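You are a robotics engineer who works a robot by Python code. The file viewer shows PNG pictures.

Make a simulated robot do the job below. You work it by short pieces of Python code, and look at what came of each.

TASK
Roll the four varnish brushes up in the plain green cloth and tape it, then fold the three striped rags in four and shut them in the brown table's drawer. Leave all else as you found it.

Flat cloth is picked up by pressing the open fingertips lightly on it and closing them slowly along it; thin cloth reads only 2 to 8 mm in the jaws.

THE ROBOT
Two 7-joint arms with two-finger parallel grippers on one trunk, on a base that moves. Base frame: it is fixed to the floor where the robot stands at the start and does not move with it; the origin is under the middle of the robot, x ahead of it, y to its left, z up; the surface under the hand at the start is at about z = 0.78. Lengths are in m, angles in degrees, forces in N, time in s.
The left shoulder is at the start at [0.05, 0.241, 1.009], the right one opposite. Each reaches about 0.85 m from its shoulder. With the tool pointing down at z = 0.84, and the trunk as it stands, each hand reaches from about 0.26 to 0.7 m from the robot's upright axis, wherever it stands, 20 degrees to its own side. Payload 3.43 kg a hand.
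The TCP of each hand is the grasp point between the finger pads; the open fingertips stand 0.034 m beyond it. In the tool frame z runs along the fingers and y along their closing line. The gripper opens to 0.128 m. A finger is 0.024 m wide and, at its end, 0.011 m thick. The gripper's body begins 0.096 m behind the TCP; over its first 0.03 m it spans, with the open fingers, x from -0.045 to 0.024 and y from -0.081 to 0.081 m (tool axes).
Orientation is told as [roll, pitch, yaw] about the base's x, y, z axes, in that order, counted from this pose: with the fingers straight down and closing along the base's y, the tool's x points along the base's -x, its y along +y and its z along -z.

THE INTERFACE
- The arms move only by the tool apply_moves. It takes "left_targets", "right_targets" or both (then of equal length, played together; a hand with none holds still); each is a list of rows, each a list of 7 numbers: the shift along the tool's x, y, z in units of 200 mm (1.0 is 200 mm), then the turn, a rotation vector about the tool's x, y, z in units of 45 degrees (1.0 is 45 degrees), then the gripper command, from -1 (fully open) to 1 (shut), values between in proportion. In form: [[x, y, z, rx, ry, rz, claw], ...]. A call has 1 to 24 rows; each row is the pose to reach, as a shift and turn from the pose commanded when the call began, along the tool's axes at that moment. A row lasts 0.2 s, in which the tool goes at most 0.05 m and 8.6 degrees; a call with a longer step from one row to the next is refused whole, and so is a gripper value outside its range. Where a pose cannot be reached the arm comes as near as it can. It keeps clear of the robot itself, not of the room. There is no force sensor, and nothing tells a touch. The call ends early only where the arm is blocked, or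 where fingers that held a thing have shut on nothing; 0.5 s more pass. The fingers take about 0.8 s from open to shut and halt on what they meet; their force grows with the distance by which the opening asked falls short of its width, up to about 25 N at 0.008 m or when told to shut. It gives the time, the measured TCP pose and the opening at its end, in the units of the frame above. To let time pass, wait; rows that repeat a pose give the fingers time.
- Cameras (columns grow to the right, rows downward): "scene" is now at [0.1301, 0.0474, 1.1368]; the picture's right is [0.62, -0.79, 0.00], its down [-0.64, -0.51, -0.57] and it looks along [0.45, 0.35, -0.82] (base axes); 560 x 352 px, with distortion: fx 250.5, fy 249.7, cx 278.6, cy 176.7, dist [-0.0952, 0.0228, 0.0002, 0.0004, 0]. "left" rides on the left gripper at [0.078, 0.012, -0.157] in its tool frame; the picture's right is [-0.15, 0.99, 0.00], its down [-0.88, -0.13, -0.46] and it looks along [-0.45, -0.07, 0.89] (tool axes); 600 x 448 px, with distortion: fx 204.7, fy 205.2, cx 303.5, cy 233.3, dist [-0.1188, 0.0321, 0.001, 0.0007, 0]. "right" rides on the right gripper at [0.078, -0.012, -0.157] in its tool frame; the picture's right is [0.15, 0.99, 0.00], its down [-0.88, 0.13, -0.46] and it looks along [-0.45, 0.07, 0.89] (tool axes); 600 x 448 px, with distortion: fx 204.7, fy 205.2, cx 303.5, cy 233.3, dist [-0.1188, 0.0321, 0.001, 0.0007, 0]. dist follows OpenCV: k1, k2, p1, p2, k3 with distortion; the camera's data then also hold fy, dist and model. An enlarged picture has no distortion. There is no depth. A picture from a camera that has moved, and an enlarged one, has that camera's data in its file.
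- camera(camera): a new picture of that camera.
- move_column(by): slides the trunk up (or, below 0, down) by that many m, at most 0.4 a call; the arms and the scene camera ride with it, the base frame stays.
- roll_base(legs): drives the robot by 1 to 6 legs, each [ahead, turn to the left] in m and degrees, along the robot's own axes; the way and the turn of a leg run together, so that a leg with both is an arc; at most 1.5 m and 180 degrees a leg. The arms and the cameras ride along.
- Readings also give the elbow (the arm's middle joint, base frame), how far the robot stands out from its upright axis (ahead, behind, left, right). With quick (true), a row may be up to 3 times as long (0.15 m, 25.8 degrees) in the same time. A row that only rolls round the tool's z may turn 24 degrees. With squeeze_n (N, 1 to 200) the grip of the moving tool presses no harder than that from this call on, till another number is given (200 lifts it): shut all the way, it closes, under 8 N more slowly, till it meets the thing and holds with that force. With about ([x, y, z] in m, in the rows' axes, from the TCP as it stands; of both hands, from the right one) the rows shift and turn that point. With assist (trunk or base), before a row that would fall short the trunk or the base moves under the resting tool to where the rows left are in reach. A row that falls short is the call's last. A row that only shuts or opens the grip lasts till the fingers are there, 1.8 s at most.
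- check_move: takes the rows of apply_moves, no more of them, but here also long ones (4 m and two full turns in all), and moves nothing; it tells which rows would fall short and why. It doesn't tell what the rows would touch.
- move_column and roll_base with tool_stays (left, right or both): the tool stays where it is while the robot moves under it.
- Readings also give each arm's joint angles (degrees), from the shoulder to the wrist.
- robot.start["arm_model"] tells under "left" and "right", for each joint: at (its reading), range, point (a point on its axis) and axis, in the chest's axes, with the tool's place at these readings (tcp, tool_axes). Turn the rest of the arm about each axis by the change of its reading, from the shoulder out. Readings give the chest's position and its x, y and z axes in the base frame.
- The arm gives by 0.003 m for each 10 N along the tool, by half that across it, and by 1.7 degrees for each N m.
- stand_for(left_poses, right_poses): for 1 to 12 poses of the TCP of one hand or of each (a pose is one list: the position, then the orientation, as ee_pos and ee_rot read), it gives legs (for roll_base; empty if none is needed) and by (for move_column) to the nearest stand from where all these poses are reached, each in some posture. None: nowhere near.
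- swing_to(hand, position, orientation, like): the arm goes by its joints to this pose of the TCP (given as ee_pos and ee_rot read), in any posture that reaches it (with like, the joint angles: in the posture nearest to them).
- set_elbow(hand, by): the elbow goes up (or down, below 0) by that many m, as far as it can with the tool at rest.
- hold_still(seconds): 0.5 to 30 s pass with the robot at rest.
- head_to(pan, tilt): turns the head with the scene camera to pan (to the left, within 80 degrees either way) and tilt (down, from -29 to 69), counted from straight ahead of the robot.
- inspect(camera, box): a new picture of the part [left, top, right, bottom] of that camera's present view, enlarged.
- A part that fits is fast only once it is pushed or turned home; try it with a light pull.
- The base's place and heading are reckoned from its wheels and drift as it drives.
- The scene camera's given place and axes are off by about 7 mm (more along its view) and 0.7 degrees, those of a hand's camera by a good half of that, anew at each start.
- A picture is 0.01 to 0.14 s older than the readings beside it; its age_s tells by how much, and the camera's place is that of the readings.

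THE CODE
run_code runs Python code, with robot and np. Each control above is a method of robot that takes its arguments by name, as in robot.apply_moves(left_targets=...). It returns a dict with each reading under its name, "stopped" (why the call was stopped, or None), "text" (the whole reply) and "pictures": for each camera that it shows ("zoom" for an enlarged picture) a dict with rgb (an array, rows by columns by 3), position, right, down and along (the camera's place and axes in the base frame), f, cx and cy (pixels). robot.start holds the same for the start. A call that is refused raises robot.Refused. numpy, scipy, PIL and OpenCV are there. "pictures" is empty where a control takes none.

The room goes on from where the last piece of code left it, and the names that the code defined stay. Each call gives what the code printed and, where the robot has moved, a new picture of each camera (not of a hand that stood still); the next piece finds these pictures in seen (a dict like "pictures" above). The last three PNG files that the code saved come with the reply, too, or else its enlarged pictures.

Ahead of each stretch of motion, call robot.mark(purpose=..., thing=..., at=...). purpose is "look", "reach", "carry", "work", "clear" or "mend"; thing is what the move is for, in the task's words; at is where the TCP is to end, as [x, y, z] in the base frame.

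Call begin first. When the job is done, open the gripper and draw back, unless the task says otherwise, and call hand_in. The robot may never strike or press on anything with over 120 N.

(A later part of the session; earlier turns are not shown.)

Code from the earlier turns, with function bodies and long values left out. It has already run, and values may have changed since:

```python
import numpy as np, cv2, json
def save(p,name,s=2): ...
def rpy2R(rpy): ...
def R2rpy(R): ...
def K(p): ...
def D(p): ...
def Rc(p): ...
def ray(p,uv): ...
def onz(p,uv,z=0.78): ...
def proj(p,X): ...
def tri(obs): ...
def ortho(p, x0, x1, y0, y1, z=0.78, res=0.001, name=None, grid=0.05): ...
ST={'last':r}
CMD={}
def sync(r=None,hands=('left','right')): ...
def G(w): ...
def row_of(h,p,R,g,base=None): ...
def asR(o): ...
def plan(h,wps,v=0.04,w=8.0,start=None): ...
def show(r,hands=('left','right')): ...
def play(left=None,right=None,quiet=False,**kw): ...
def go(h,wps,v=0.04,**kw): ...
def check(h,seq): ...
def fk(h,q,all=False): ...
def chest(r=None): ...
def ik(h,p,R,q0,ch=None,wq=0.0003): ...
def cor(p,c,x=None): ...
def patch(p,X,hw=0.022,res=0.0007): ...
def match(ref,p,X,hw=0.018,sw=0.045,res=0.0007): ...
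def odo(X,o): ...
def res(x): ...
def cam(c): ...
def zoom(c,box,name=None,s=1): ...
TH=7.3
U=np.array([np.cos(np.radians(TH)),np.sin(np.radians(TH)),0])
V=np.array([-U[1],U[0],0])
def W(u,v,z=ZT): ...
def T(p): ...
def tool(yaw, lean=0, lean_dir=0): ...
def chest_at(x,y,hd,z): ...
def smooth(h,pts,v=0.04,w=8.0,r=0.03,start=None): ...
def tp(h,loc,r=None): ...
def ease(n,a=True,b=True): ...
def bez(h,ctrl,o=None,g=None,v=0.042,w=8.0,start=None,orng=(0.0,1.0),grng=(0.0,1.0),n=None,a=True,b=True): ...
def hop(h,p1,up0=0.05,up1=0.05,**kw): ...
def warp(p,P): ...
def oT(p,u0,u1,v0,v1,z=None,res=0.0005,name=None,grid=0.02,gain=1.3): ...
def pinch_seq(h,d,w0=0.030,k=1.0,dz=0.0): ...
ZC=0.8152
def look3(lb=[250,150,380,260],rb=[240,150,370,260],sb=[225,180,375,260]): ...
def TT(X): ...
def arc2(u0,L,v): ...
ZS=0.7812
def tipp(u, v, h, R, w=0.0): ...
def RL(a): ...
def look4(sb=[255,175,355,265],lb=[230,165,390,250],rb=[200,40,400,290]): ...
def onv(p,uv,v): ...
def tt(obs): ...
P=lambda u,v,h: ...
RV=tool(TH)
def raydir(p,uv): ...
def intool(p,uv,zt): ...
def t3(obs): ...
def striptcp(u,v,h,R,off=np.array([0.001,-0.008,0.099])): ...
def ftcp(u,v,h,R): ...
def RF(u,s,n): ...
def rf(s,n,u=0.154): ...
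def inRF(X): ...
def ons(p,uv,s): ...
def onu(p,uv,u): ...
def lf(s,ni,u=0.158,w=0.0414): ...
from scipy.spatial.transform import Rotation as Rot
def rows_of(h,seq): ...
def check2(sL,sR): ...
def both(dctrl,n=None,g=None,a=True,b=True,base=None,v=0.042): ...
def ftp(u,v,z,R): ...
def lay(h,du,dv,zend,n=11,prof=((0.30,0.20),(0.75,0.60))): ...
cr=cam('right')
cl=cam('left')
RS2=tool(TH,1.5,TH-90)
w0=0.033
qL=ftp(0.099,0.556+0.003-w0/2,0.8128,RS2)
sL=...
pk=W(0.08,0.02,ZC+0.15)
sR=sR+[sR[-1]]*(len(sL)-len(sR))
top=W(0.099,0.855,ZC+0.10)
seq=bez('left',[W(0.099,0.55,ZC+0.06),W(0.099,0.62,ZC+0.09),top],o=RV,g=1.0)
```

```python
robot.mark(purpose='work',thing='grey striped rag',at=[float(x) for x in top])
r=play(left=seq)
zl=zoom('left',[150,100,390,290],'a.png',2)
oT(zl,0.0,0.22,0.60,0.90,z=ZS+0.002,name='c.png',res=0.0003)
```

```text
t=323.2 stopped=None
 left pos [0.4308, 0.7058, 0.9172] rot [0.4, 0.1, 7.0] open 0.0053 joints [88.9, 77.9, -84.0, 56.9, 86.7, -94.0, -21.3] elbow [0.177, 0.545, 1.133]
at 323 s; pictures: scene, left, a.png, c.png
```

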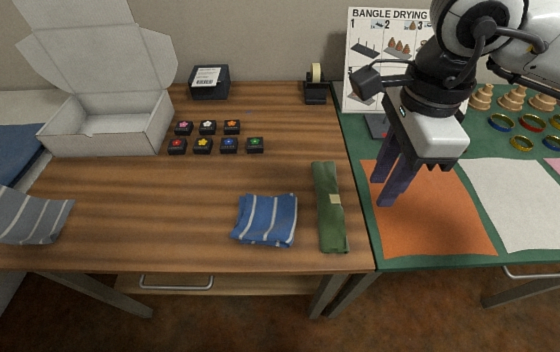

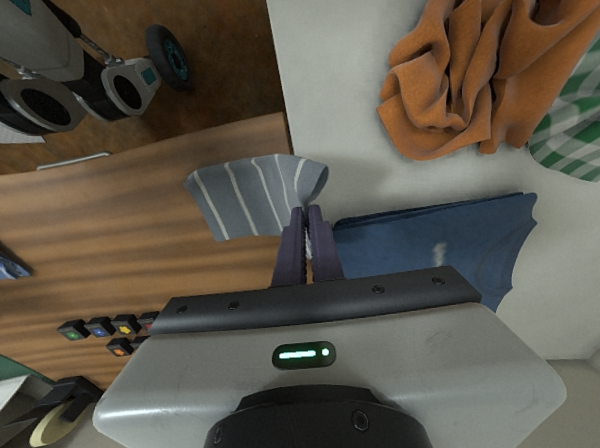

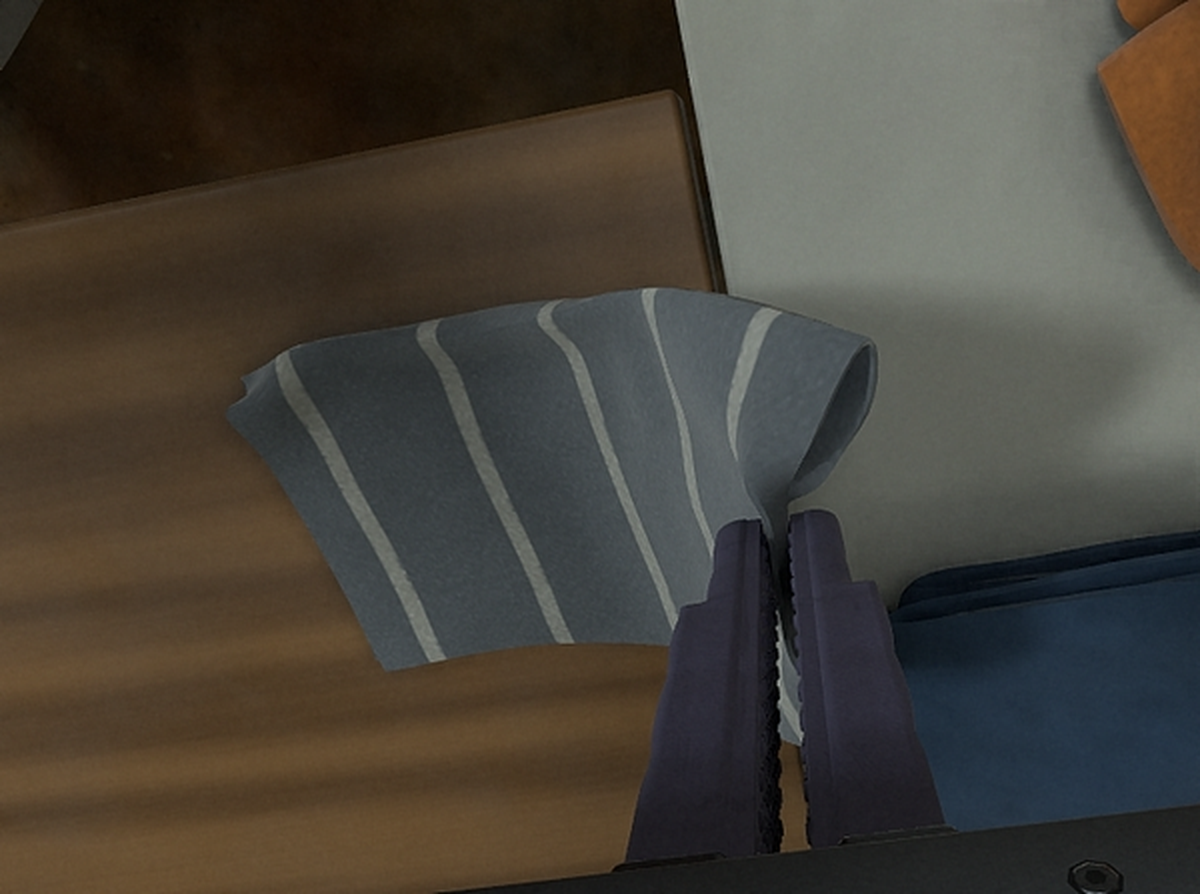

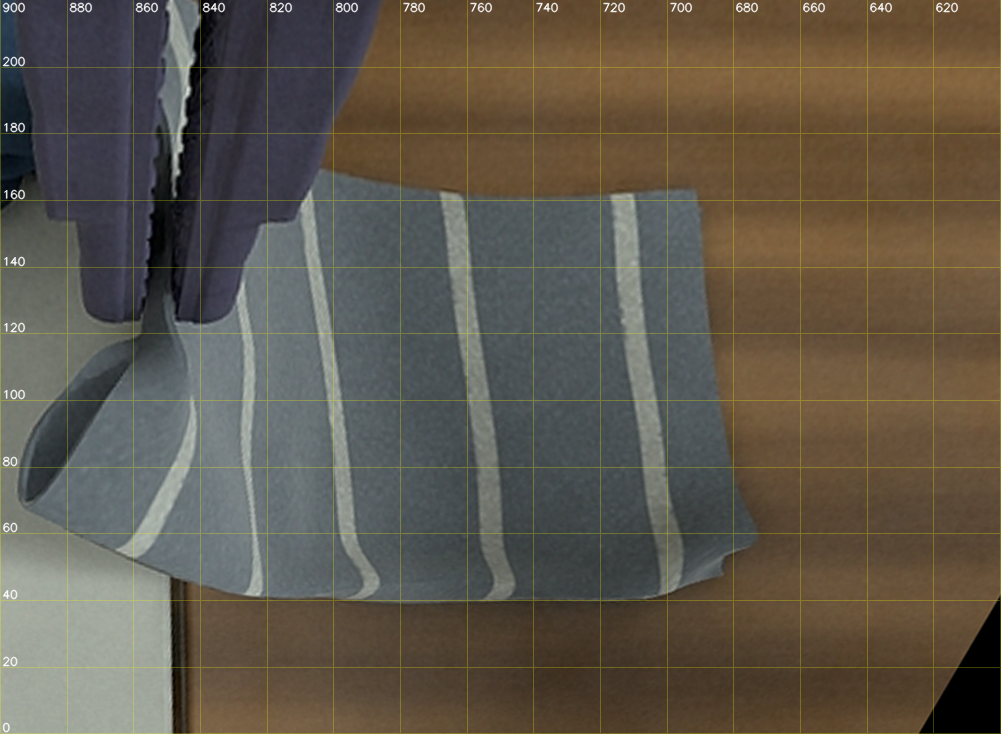

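```python
from scipy.spatial.transform import Slerp
def tip_path(h,ctrl,R1,n,g=1.0,orng=(0,1),a=True,b=True,start=None):
    "bezier for the fingertip centre; ctrl are world points of the fingertip centre"
    p0,R0,g0=(CMD[h] if start is None else start)
    P_=np.array([p0+0.034*R0[:,2]]+list(ctrl))
    from scipy.special import comb
    ts=np.linspace(0,1,400); k=len(P_)-1
    B=sum(comb(k,i)*((ts**i)*(1-ts)**(k-i))[:,None]*P_[i] for i in range(k+1))
    L=np.r_[0,np.cumsum(np.linalg.norm(np.diff(B,axis=0),axis=1))]
    w=np.ones(n)
    if a: w[0]*=0.5; w[1]*=0.85
    if b: w[-1]*=0.4; w[-2]*=0.75
    fr=np.cumsum(w)/w.sum()
    sl=Slerp([0,1],Rot.from_matrix([R0,R1])); out=[]
    for f in fr:
        X=np.array([np.interp(f*L[-1],L,B[:,j]) for j in range(3)])
        R=sl(np.clip((f-orng[0])/(orng[1]-orng[0]),0,1)).as_matrix()
        out.append((X-0.034*R[:,2],R,g))
    return out
RE=tool(TH,45,TH+90)
F=lambda u,v,h: W(u,v,ZS+h)
seq=tip_path('left',[F(0.100,0.79,0.10),F(0.101,0.722,0.075),F(0.101,0.717,0.015)],RE,12)
c=check('left',seq)
r=play(left=seq)
zl=zoom('left',[200,100,400,290],'a.png',2)
zs=zoom('scene',[0,160,130,270],'b.png',2)
oT(zl,0.0,0.22,0.62,0.88,z=ZS+0.003,name='c.png',res=0.0003)
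```

```text
CHECK left every row is in reach
t=326.2 stopped=None
 left pos [0.4535, 0.5449, 0.8216] rot [45.2, -0.1, 7.2] open 0.0051 joints [77.9, 65.7, -102.1, 106.2, 46.2, -101.9, 45.9] elbow [0.237, 0.527, 1.098]
at 326 s; pictures: scene, left, a.png, b.png, c.png
```

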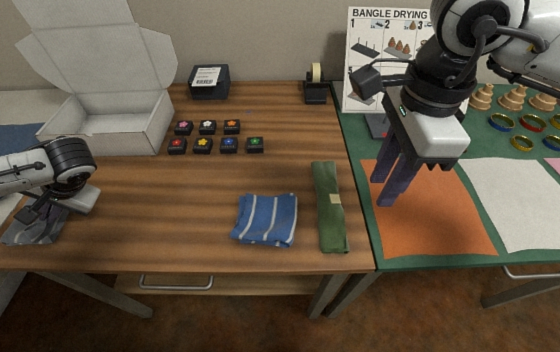

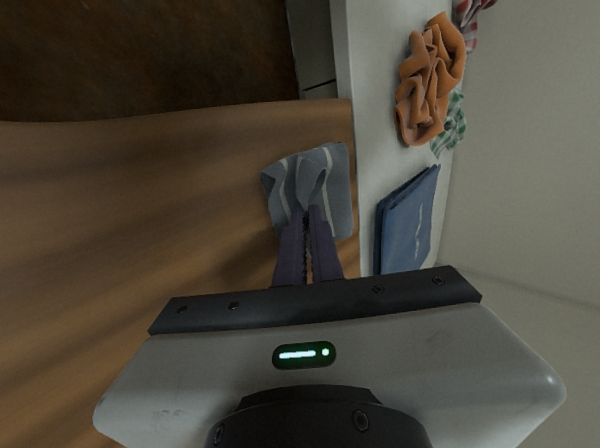

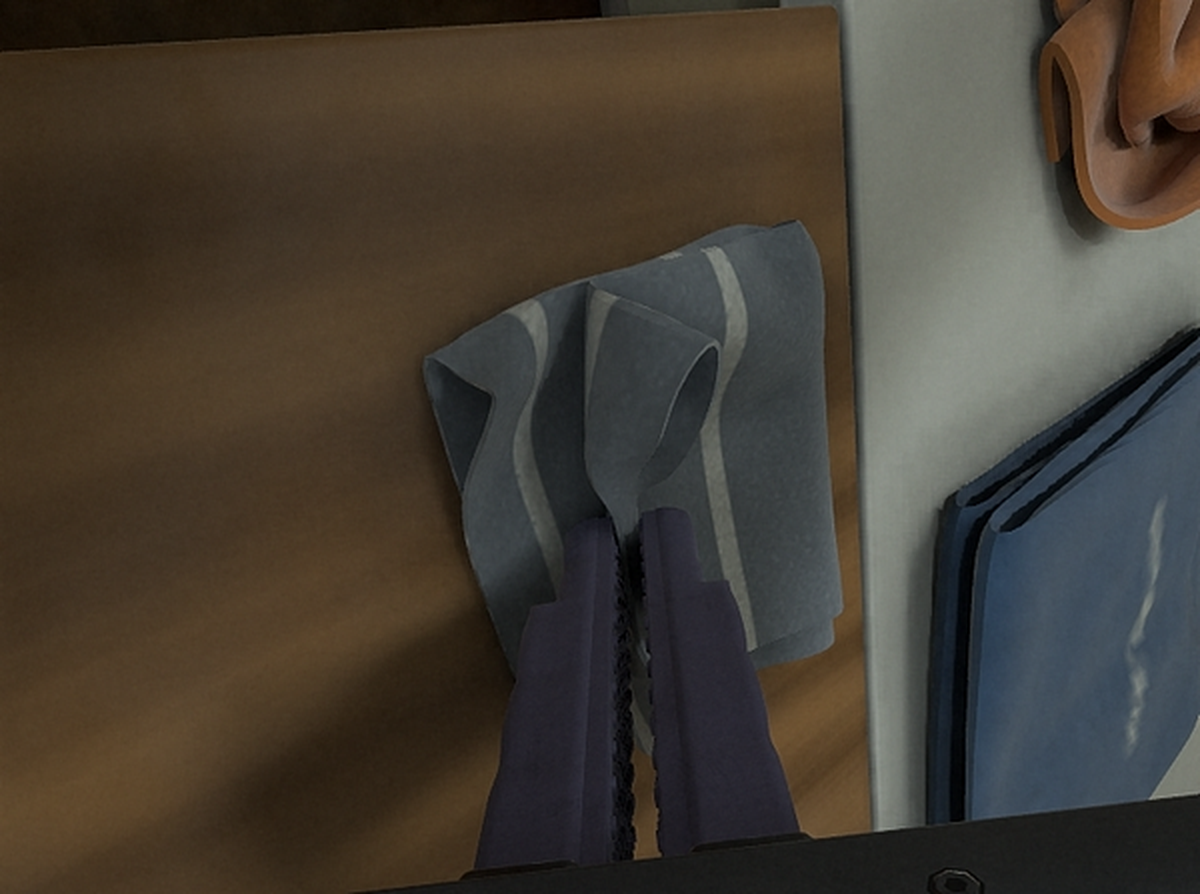

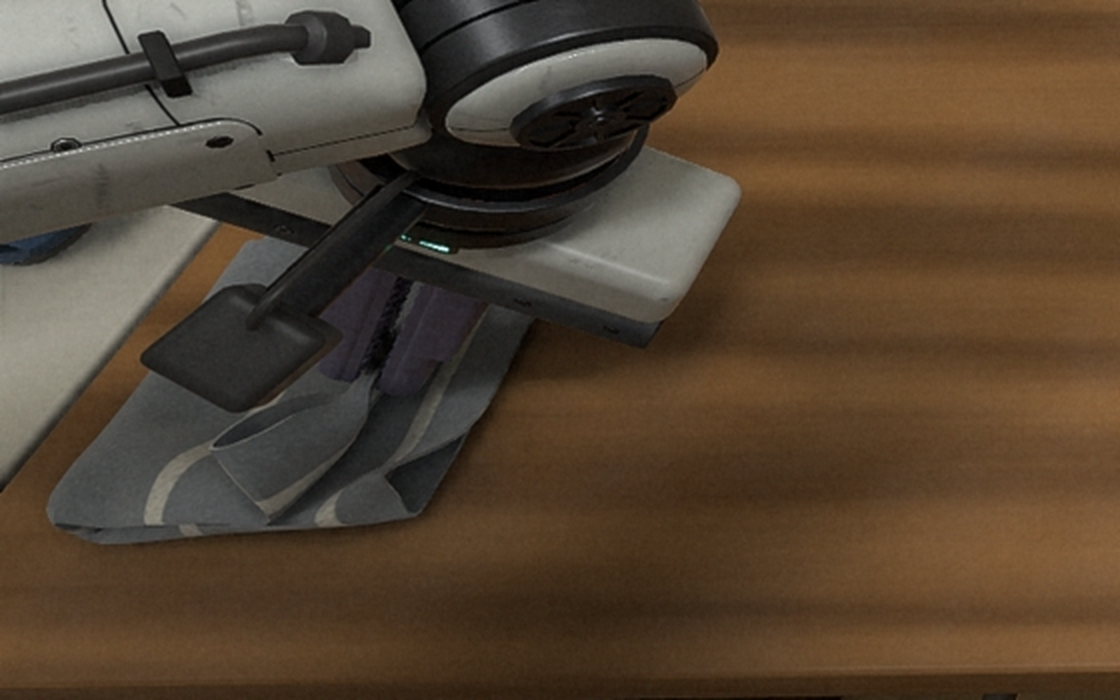

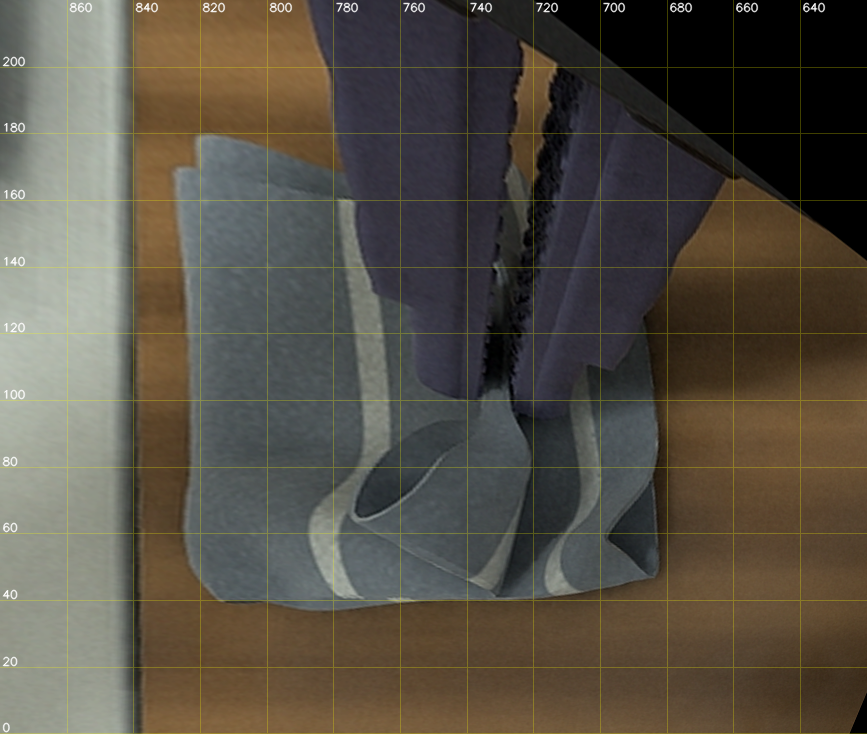

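```python
p_=CMD['left'][0]
seq=[(p_+RE[:,1]*(w-0.005)/2,RE,G(w)) for w in (0.018,0.032,0.044,0.044)]
r=play(left=seq)
zl=zoom('left',[200,100,400,290],'a.png',2)
zs=zoom('scene',[0,160,130,270],'b.png',2)
```

```text
t=327.1 stopped=None
 left pos [0.4514, 0.559, 0.835] rot [45.1, 0.0, 7.2] open 0.0437 joints [79.2, 68.1, -101.3, 106.5, 46.3, -101.7, 42.9] elbow [0.226, 0.532, 1.103]
at 327 s; pictures: scene, left, a.png, b.png
```

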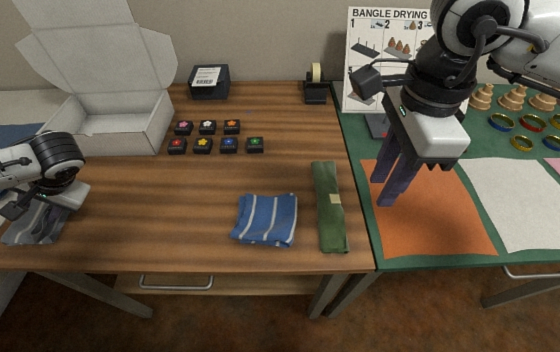

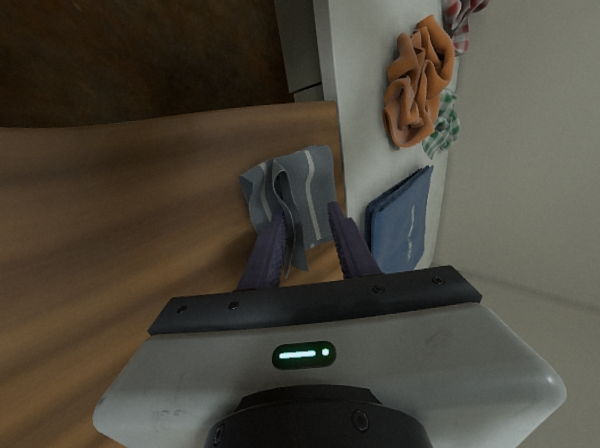

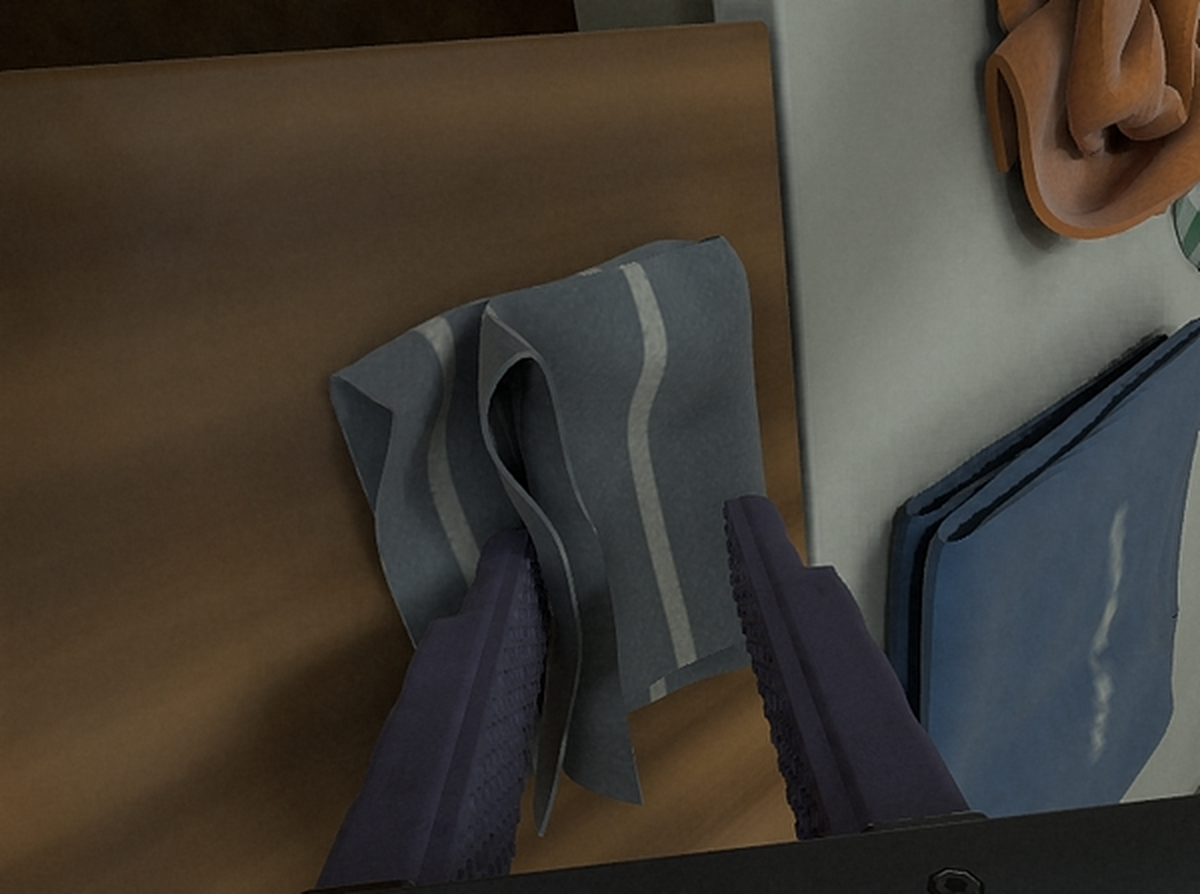

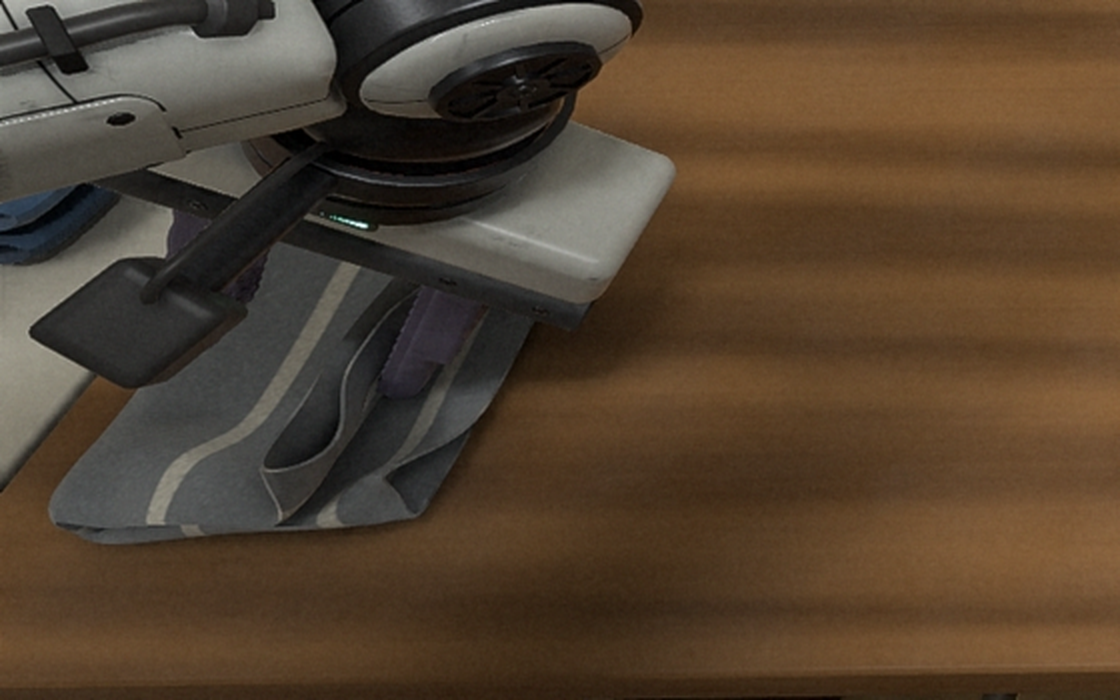

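```python
def fing_path(h,pts,Rs,w,sgn):
    "pts: pad-edge points of one finger (sgn=+1: +y finger)"
    return [(X-R@np.array([0,sgn*w/2,0.034]),R,G(w)) for X,R in zip(pts,Rs)]
leans=[41,33,25,17,9,2,0,0,0,0,0,0]
pts=[(0.101,0.747,0.043),(0.099,0.748,0.040),(0.096,0.749,0.035),(0.093,0.748,0.029),(0.090,0.745,0.022),(0.087,0.739,0.017),(0.085,0.730,0.013),(0.084,0.720,0.011),(0.083,0.710,0.009),(0.083,0.701,0.008),(0.083,0.694,0.007),(0.083,0.691,0.0065)]
seq=fing_path('left',[F(*p) for p in pts],[tool(TH,l,TH+90) for l in leans],0.044,1)
robot.mark(purpose='work',thing='grey striped rag',at=[float(x) for x in seq[-1][0]])
r=play(left=seq)
zl=zoom('left',[250,100,480,290],'a.png',2)
oT(zl,0.0,0.22,0.62,0.88,z=ZS+0.004,name='c.png',res=0.0003)
```

```text
t=330.2 stopped=None
 left pos [0.4381, 0.5188, 0.8229] rot [0.4, 0.1, 7.1] open 0.0437 joints [78.0, 83.5, -90.2, 100.1, 86.1, -78.5, 17.0] elbow [0.146, 0.548, 1.121]
at 330 s; pictures: scene, left, a.png, c.png
```

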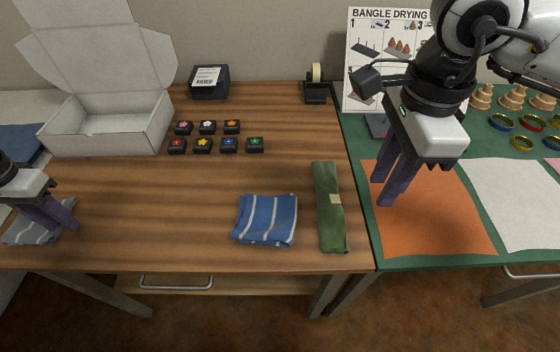

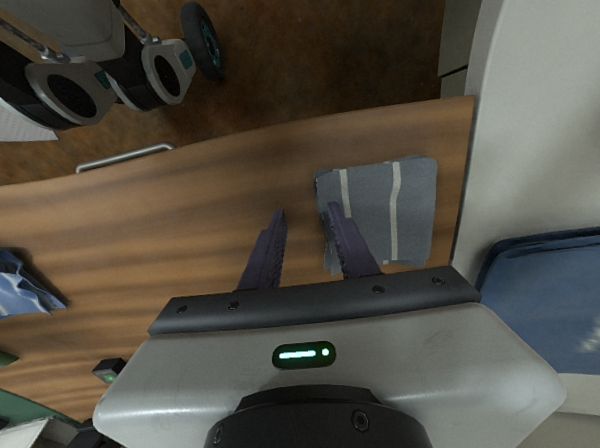

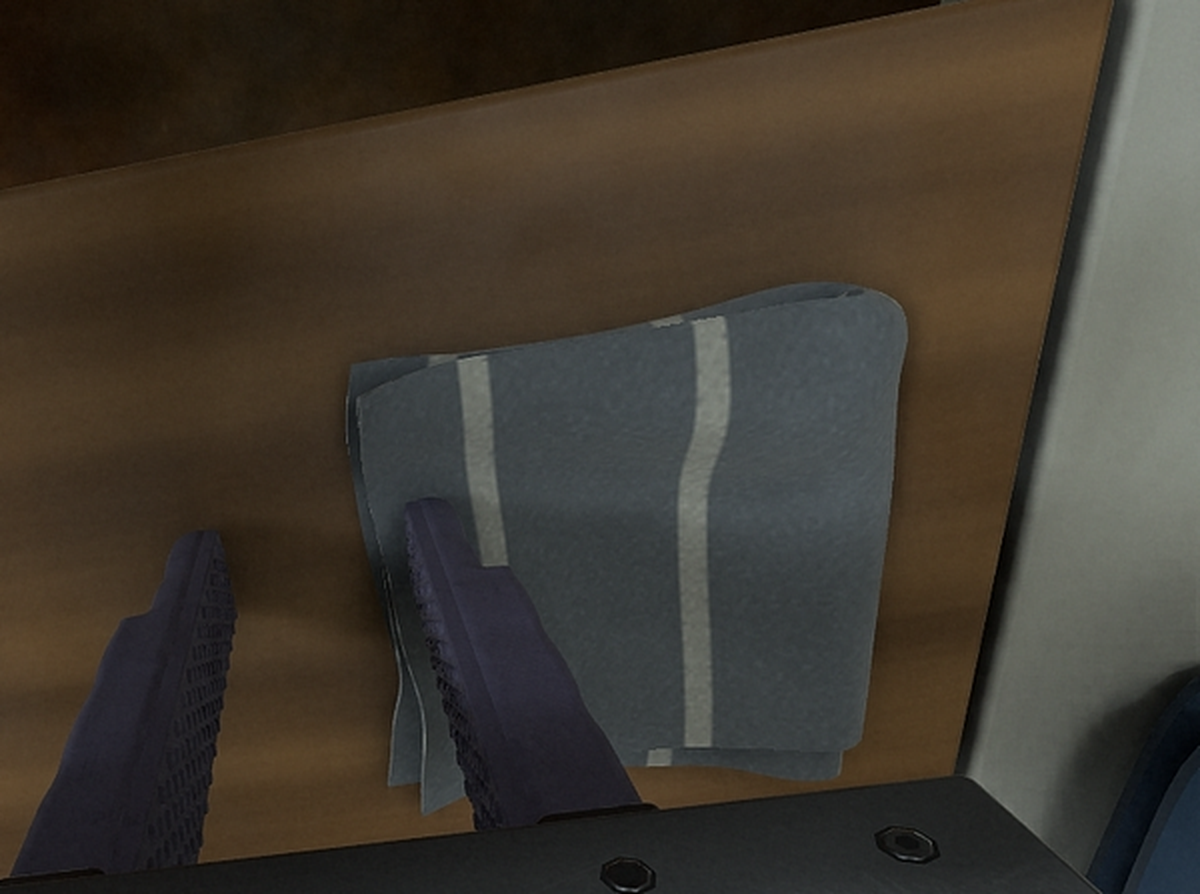

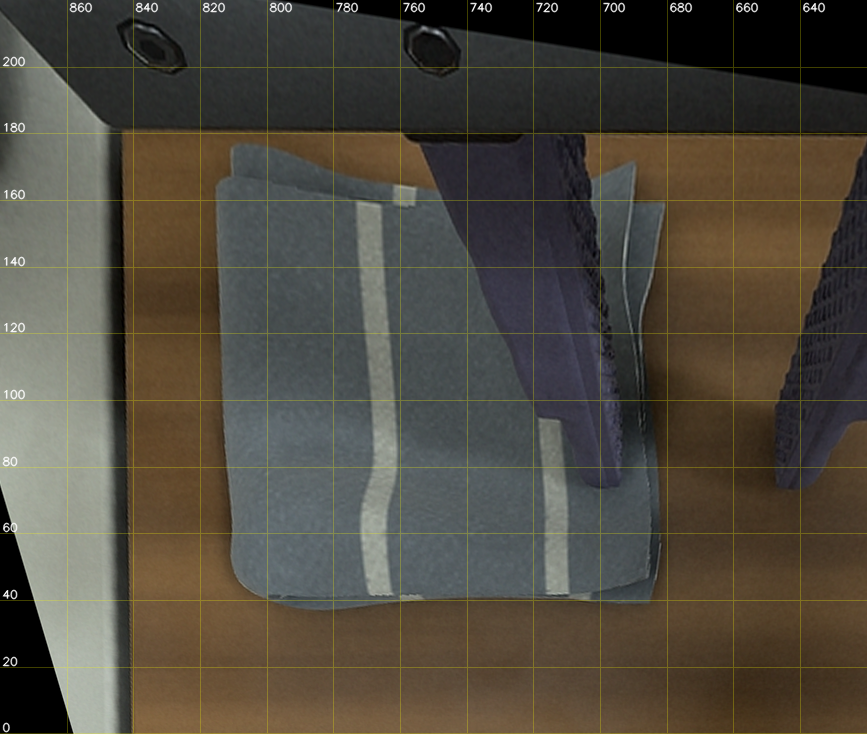

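```python
tL=W(0.08,0.37,ZC+0.15)
robot.mark(purpose='clear',thing='grey striped rag',at=[float(x) for x in tL])
seq=bez('left',[CMD['left'][0]+np.array([0,0,0.10]),tL],o=RV,g=G(0.04))
r=play(left=seq)
s0=cam('scene'); save(s0,'a.png',2)
robot.mark(purpose='look',thing='third striped rag',at=[float(x) for x in tL])
r=robot.head_to(pan=-80,tilt=35); ST['last']=r
s1=cam('scene'); save(s1,'b.png',2)
print(r['text'][-500:])
```

```text
t=332.8 stopped=None
 left pos [0.4726, 0.2221, 0.9654] rot [0.3, 0.0, 7.2] open 0.0407 joints [96.4, 47.6, -84.0, 117.9, 98.8, -97.7, 71.2] elbow [0.325, 0.479, 1.16]
elbow: [0.324, 0.479, 1.16]
right_ee_pos: [0.5174, -0.1246, 0.9654]
right_ee_rot: [0.0, 0.1, -82.8]
right_opening: 0.0361
right_joint angles: [89.1, 43.8, -75.5, 117.0, -84.2, 102.5, -16.2]
right_elbow: [0.452, -0.411, 1.134]
trunk travel left (down, up): [-0.304, 0.097]
robot x, y, heading: [0.1122, -0.0071, 7.3]
stands out: [0.45, 0.28, 0.52, 0.51]
chest position: [0.1116, -0.008, 1.1327]
chest axes: [[0.9921, 0.1251, 0.0], [-0.1251, 0.9921, 0.0], [0.0, 0.0, 1.0]]
head pan, tilt: [-80.0, 35.1]
at 335 s; pictures: scene, left, a.png, b.png
```

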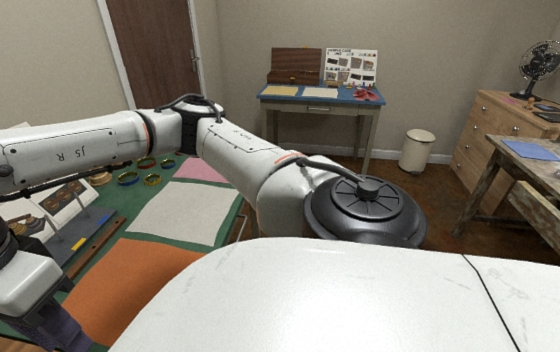

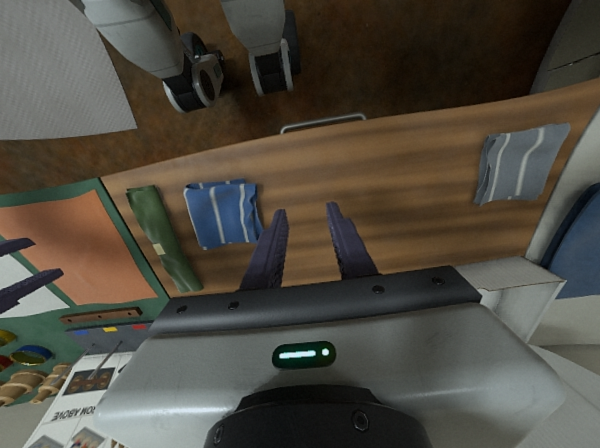

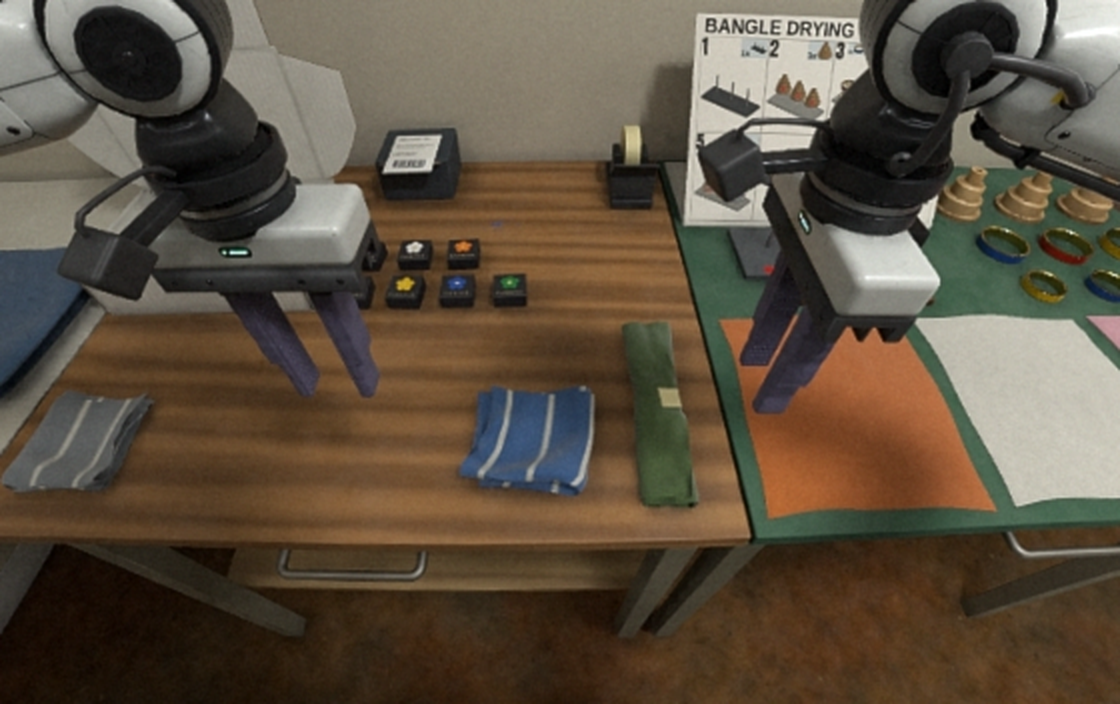

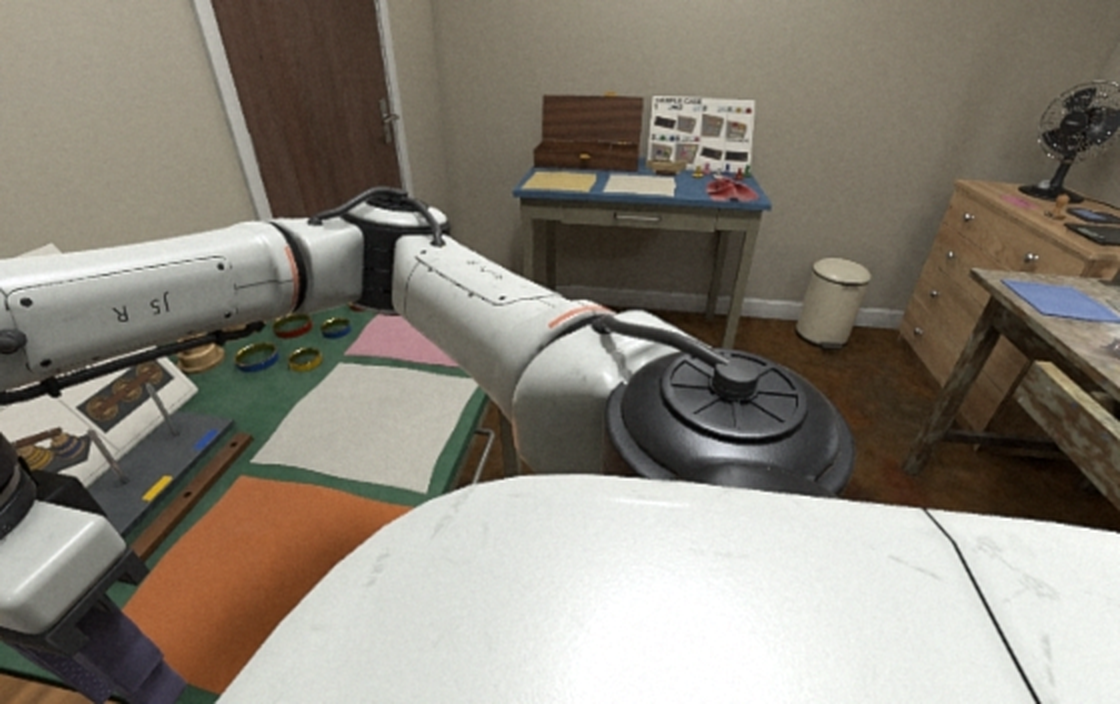

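```python
z1=zoom('scene',[440,110,560,260],'a.png',2)
z2=zoom('scene',[340,75,395,110],'b.png',2)
for zz_ in (0.76,0.78,0.80,0.82):
    print(zz_,[np.round(onz(s1,uv,zz_)[:2],3) for uv in [(485.5,135),(520,159),(559,184)]])
print('leg foot',onz(s1,(456,236),0.0))
cl=cam('left')
print('wheels',[np.round(T(onz(cl,uv,0.06)),3) for uv in [(185,108),(275,97),(222,70),(298,60)]])
print('white table',[np.round(T(onz(cl,uv,0.0)),3) for uv in [(530,90),(560,30),(575,0)]])
print(robot.start.get('text','')[:1500])
```

```text
0.76 [array([-0.519, -1.561]), array([-0.581, -1.307]), array([-0.64 , -1.118])]
0.78 [array([-0.492, -1.506]), array([-0.552, -1.261]), array([-0.608, -1.079])]
0.8 [array([-0.465, -1.451]), array([-0.522, -1.216]), array([-0.576, -1.041])]
0.82 [array([-0.437, -1.396]), array([-0.493, -1.17 ]), array([-0.545, -1.002])]
leg foot [-0.6455 -1.5613  0.    ]
wheels [array([-0.206, -0.157,  0.06 ]), array([-0.169,  0.277,  0.06 ]), array([-0.319,  0.065,  0.06 ]), array([-0.297,  0.404,  0.06 ])]
white table [array([-0.047,  1.531,  0.   ]), array([-0.236,  1.543,  0.   ]), array([-0.306,  1.538,  0.   ])]
clock: 0.0
left_ee_pos: [0.3711, 0.4255, 0.9232]
left_ee_rot: [0.1, -0.1, 0.0]
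left_opening: 0.1281
left_joint angles: [-5.4, 117.7, 13.5, 106.1, 118.4, -88.9, 20.4]
left_elbow: [0.083, 0.513, 1.155]
right_ee_pos: [0.4388, 0.0354, 0.8361]
right_ee_rot: [0.0, 0.0, 0.0]
right_opening: 0.1281
right_joint angles: [96.8, 5.9, -87.1, 83.7, -83.6, 94.3, -101.8]
right_elbow: [0.3581, -0.253, 1.047]
trunk travel left (down, up): [-0.181, 0.22]
robot x, y, heading: [0.0004, 0.0002, 0.1]
stands out: [0.48, 0.28, 0.58, 0.31]
chest position: [-0.0, 0.0, 1.0094]
chest axes: [[1.0, 0.0, 0.0], [0.0, 1.0, 0.0], [0.0, 0.0, 1.0]]
head pan, tilt: [38.3, 55.1]
at 335 s; pictures: a.png, b.png
```

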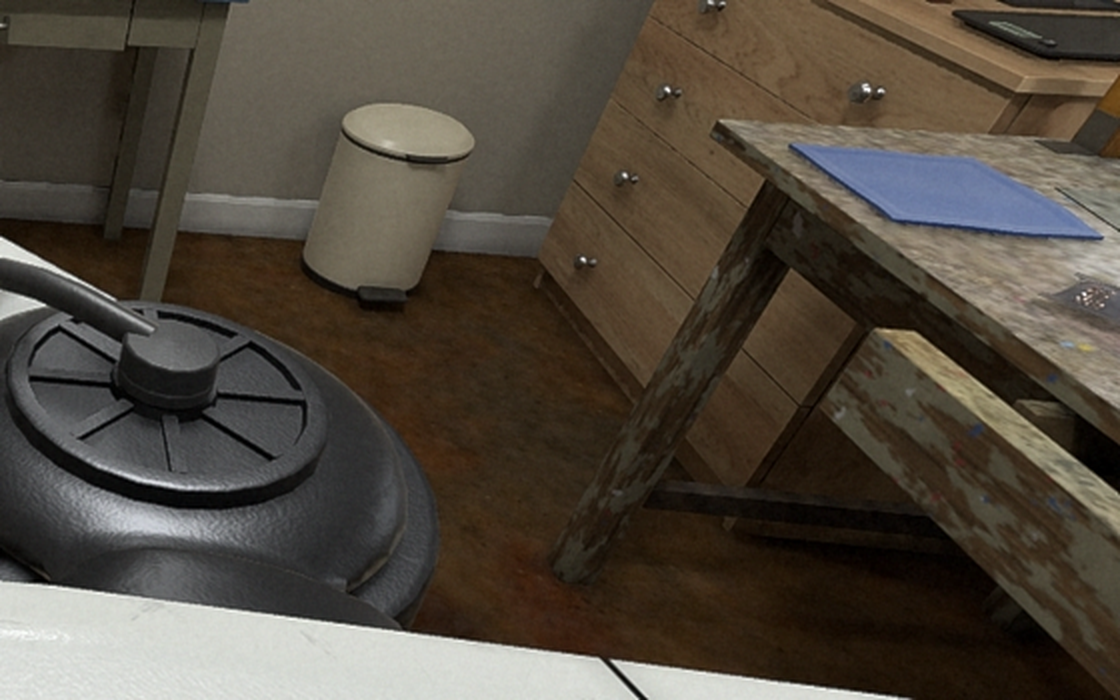

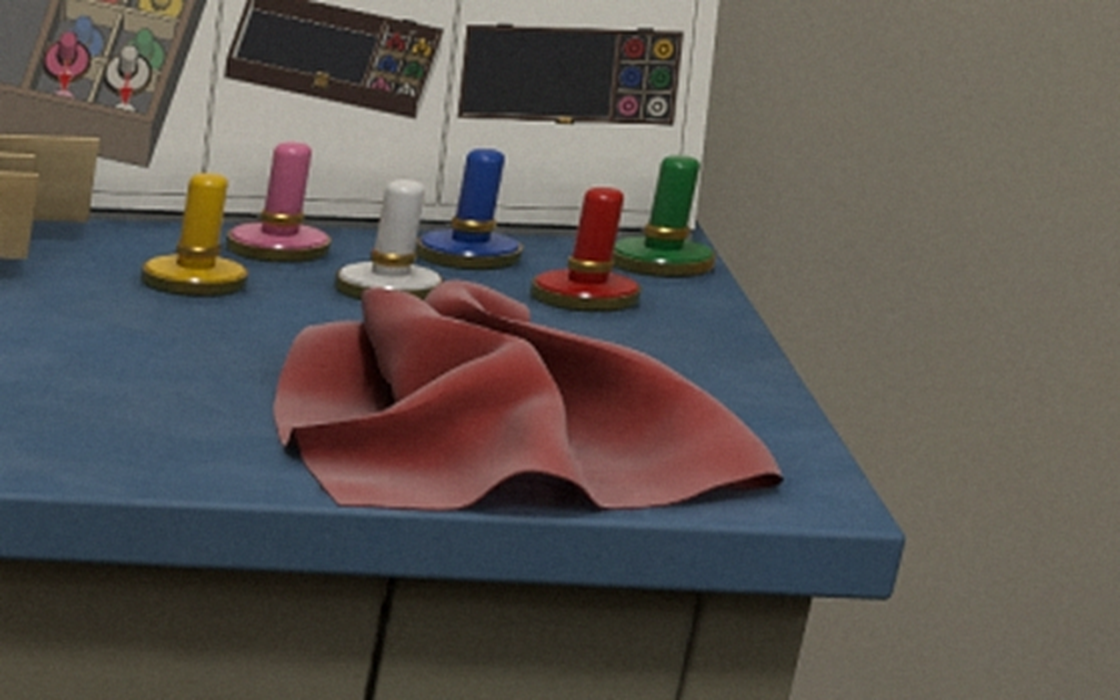

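```python
def simlegs(x,y,th,legs,verbose=False):
    pts=[]
    for d,a in legs:
        for i in range(20):
            th+=a/40; x+=d/20*np.cos(np.radians(th)); y+=d/20*np.sin(np.radians(th)); th+=a/40
            pts.append((x,y,th))
    return np.array(pts)
legs=[[-0.13,-78],[0.66,-55]]
P_=simlegs(0.1122,-0.0071,7.3,legs)
print(np.round(P_[::4],3),np.round(P_[-1],3))
print('max u',max(T(np.array([p[0],p[1],0]))[0] for p in P_))
```

```text
[[   0.106   -0.008    3.4  ]
 [   0.08    -0.006  -12.2  ]
 [   0.056    0.003  -27.8  ]
 [   0.034    0.018  -43.4  ]
 [   0.018    0.038  -59.   ]
 [   0.02     0.025  -73.45 ]
 [   0.045   -0.105  -84.45 ]
 [   0.045   -0.237  -95.45 ]
 [   0.02    -0.366 -106.45 ]
 [  -0.029   -0.488 -117.45 ]] [  -0.081   -0.572 -125.7  ]
max u -0.3136653070078702
at 335 s; pictures: none, as the robot has not moved
```

```python
robot.mark(purpose='reach',thing='brown striped rag',at=[-0.71,-0.96,0.85])
r=robot.head_to(pan=-20,tilt=40)
r=robot.roll_base(legs=[[-0.13,-78],[0.62,-55]]); ST['last']=r; sync(r)
print(r['stopped']); print(r['text'][-700:])
s2=cam('scene'); save(s2,'a.png',2)
```

```text
None
_ee_pos: [-0.0927, -0.9773, 0.9654]
left_ee_rot: [0.3, 0.0, -120.8]
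left_opening: 0.0407
left_joint angles: [96.3, 47.5, -83.9, 117.9, 98.8, -97.7, 71.2]
left_elbow: [0.201, -1.019, 1.16]
right_ee_pos: [-0.3932, -0.7996, 0.9657]
right_ee_rot: [0.0, 0.1, 149.2]
right_opening: 0.0361
right_joint angles: [89.0, 43.8, -75.4, 117.1, -84.2, 102.6, -16.2]
right_elbow: [-0.579, -0.572, 1.134]
trunk travel left (down, up): [-0.304, 0.097]
robot x, y, heading: [-0.0533, -0.5502, -120.8]
stands out: [0.45, 0.28, 0.52, 0.51]
chest position: [-0.0519, -0.5514, 1.1327]
chest axes: [[-0.5114, -0.8593, 0.0002], [0.8593, -0.5114, -0.0001], [0.0002, 0.0001, 1.0]]
head pan, tilt: [-19.9, 40.0]
cut short: leg 2
at 343 s; pictures: scene, right, left, a.png
```

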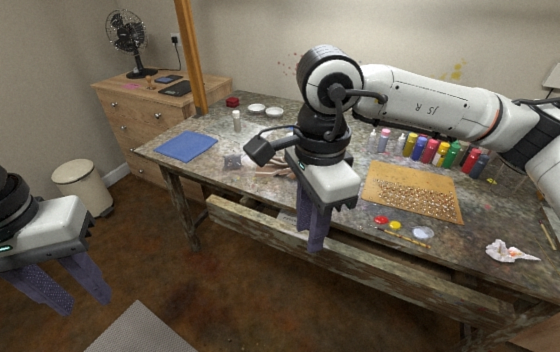

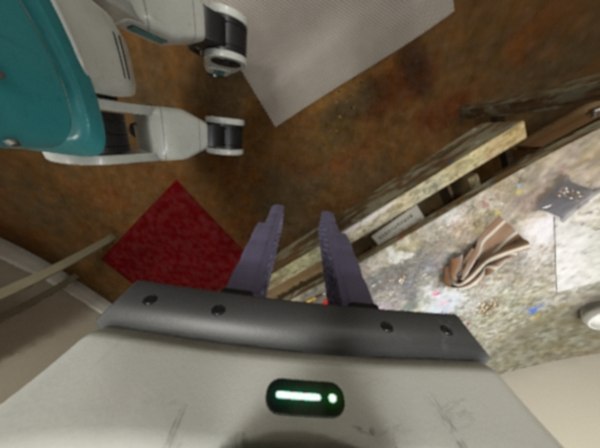

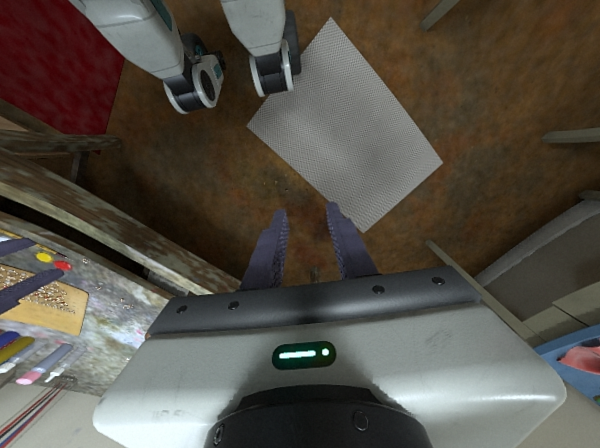

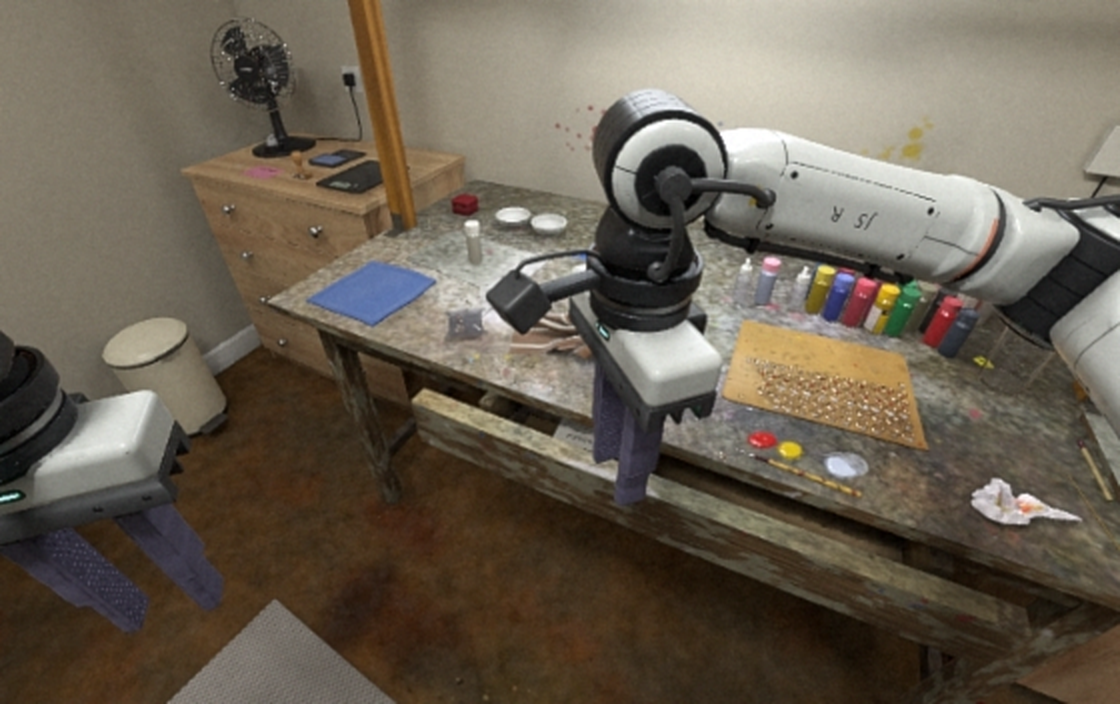

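```python
print(r['text'][:500]); print([k for k in r.keys()])
zr=zoom('right',[425,200,545,305],'a.png',2)
zs=zoom('scene',[235,135,315,195],'b.png',2)
zl=zoom('left',[200,0,460,240],'c.png',2)
```

```text
clock: 343.4
left_ee_pos: [-0.0927, -0.9773, 0.9654]
left_ee_rot: [0.3, 0.0, -120.8]
left_opening: 0.0407
left_joint angles: [96.3, 47.5, -83.9, 117.9, 98.8, -97.7, 71.2]
left_elbow: [0.201, -1.019, 1.16]
right_ee_pos: [-0.3932, -0.7996, 0.9657]
right_ee_rot: [0.0, 0.1, 149.2]
right_opening: 0.0361
right_joint angles: [89.0, 43.8, -75.4, 117.1, -84.2, 102.6, -16.2]
right_elbow: [-0.579, -0.572, 1.134]
trunk travel left (down, up): [-0.304, 0.097]
robot x, y, heading: [-0.0533, -0.5502, -120.8]
s
['stopped', 'text', 'clock', 'left_ee_pos', 'left_ee_rot', 'left_opening', 'left_joint angles', 'left_elbow', 'right_ee_pos', 'right_ee_rot', 'right_opening', 'right_joint angles', 'right_elbow', 'trunk travel left (down, up)', 'robot x, y, heading', 'stands out', 'chest position', 'chest axes', 'head pan, tilt', 'cut short', 'pictures']
at 343 s; pictures: a.png, b.png, c.png
```

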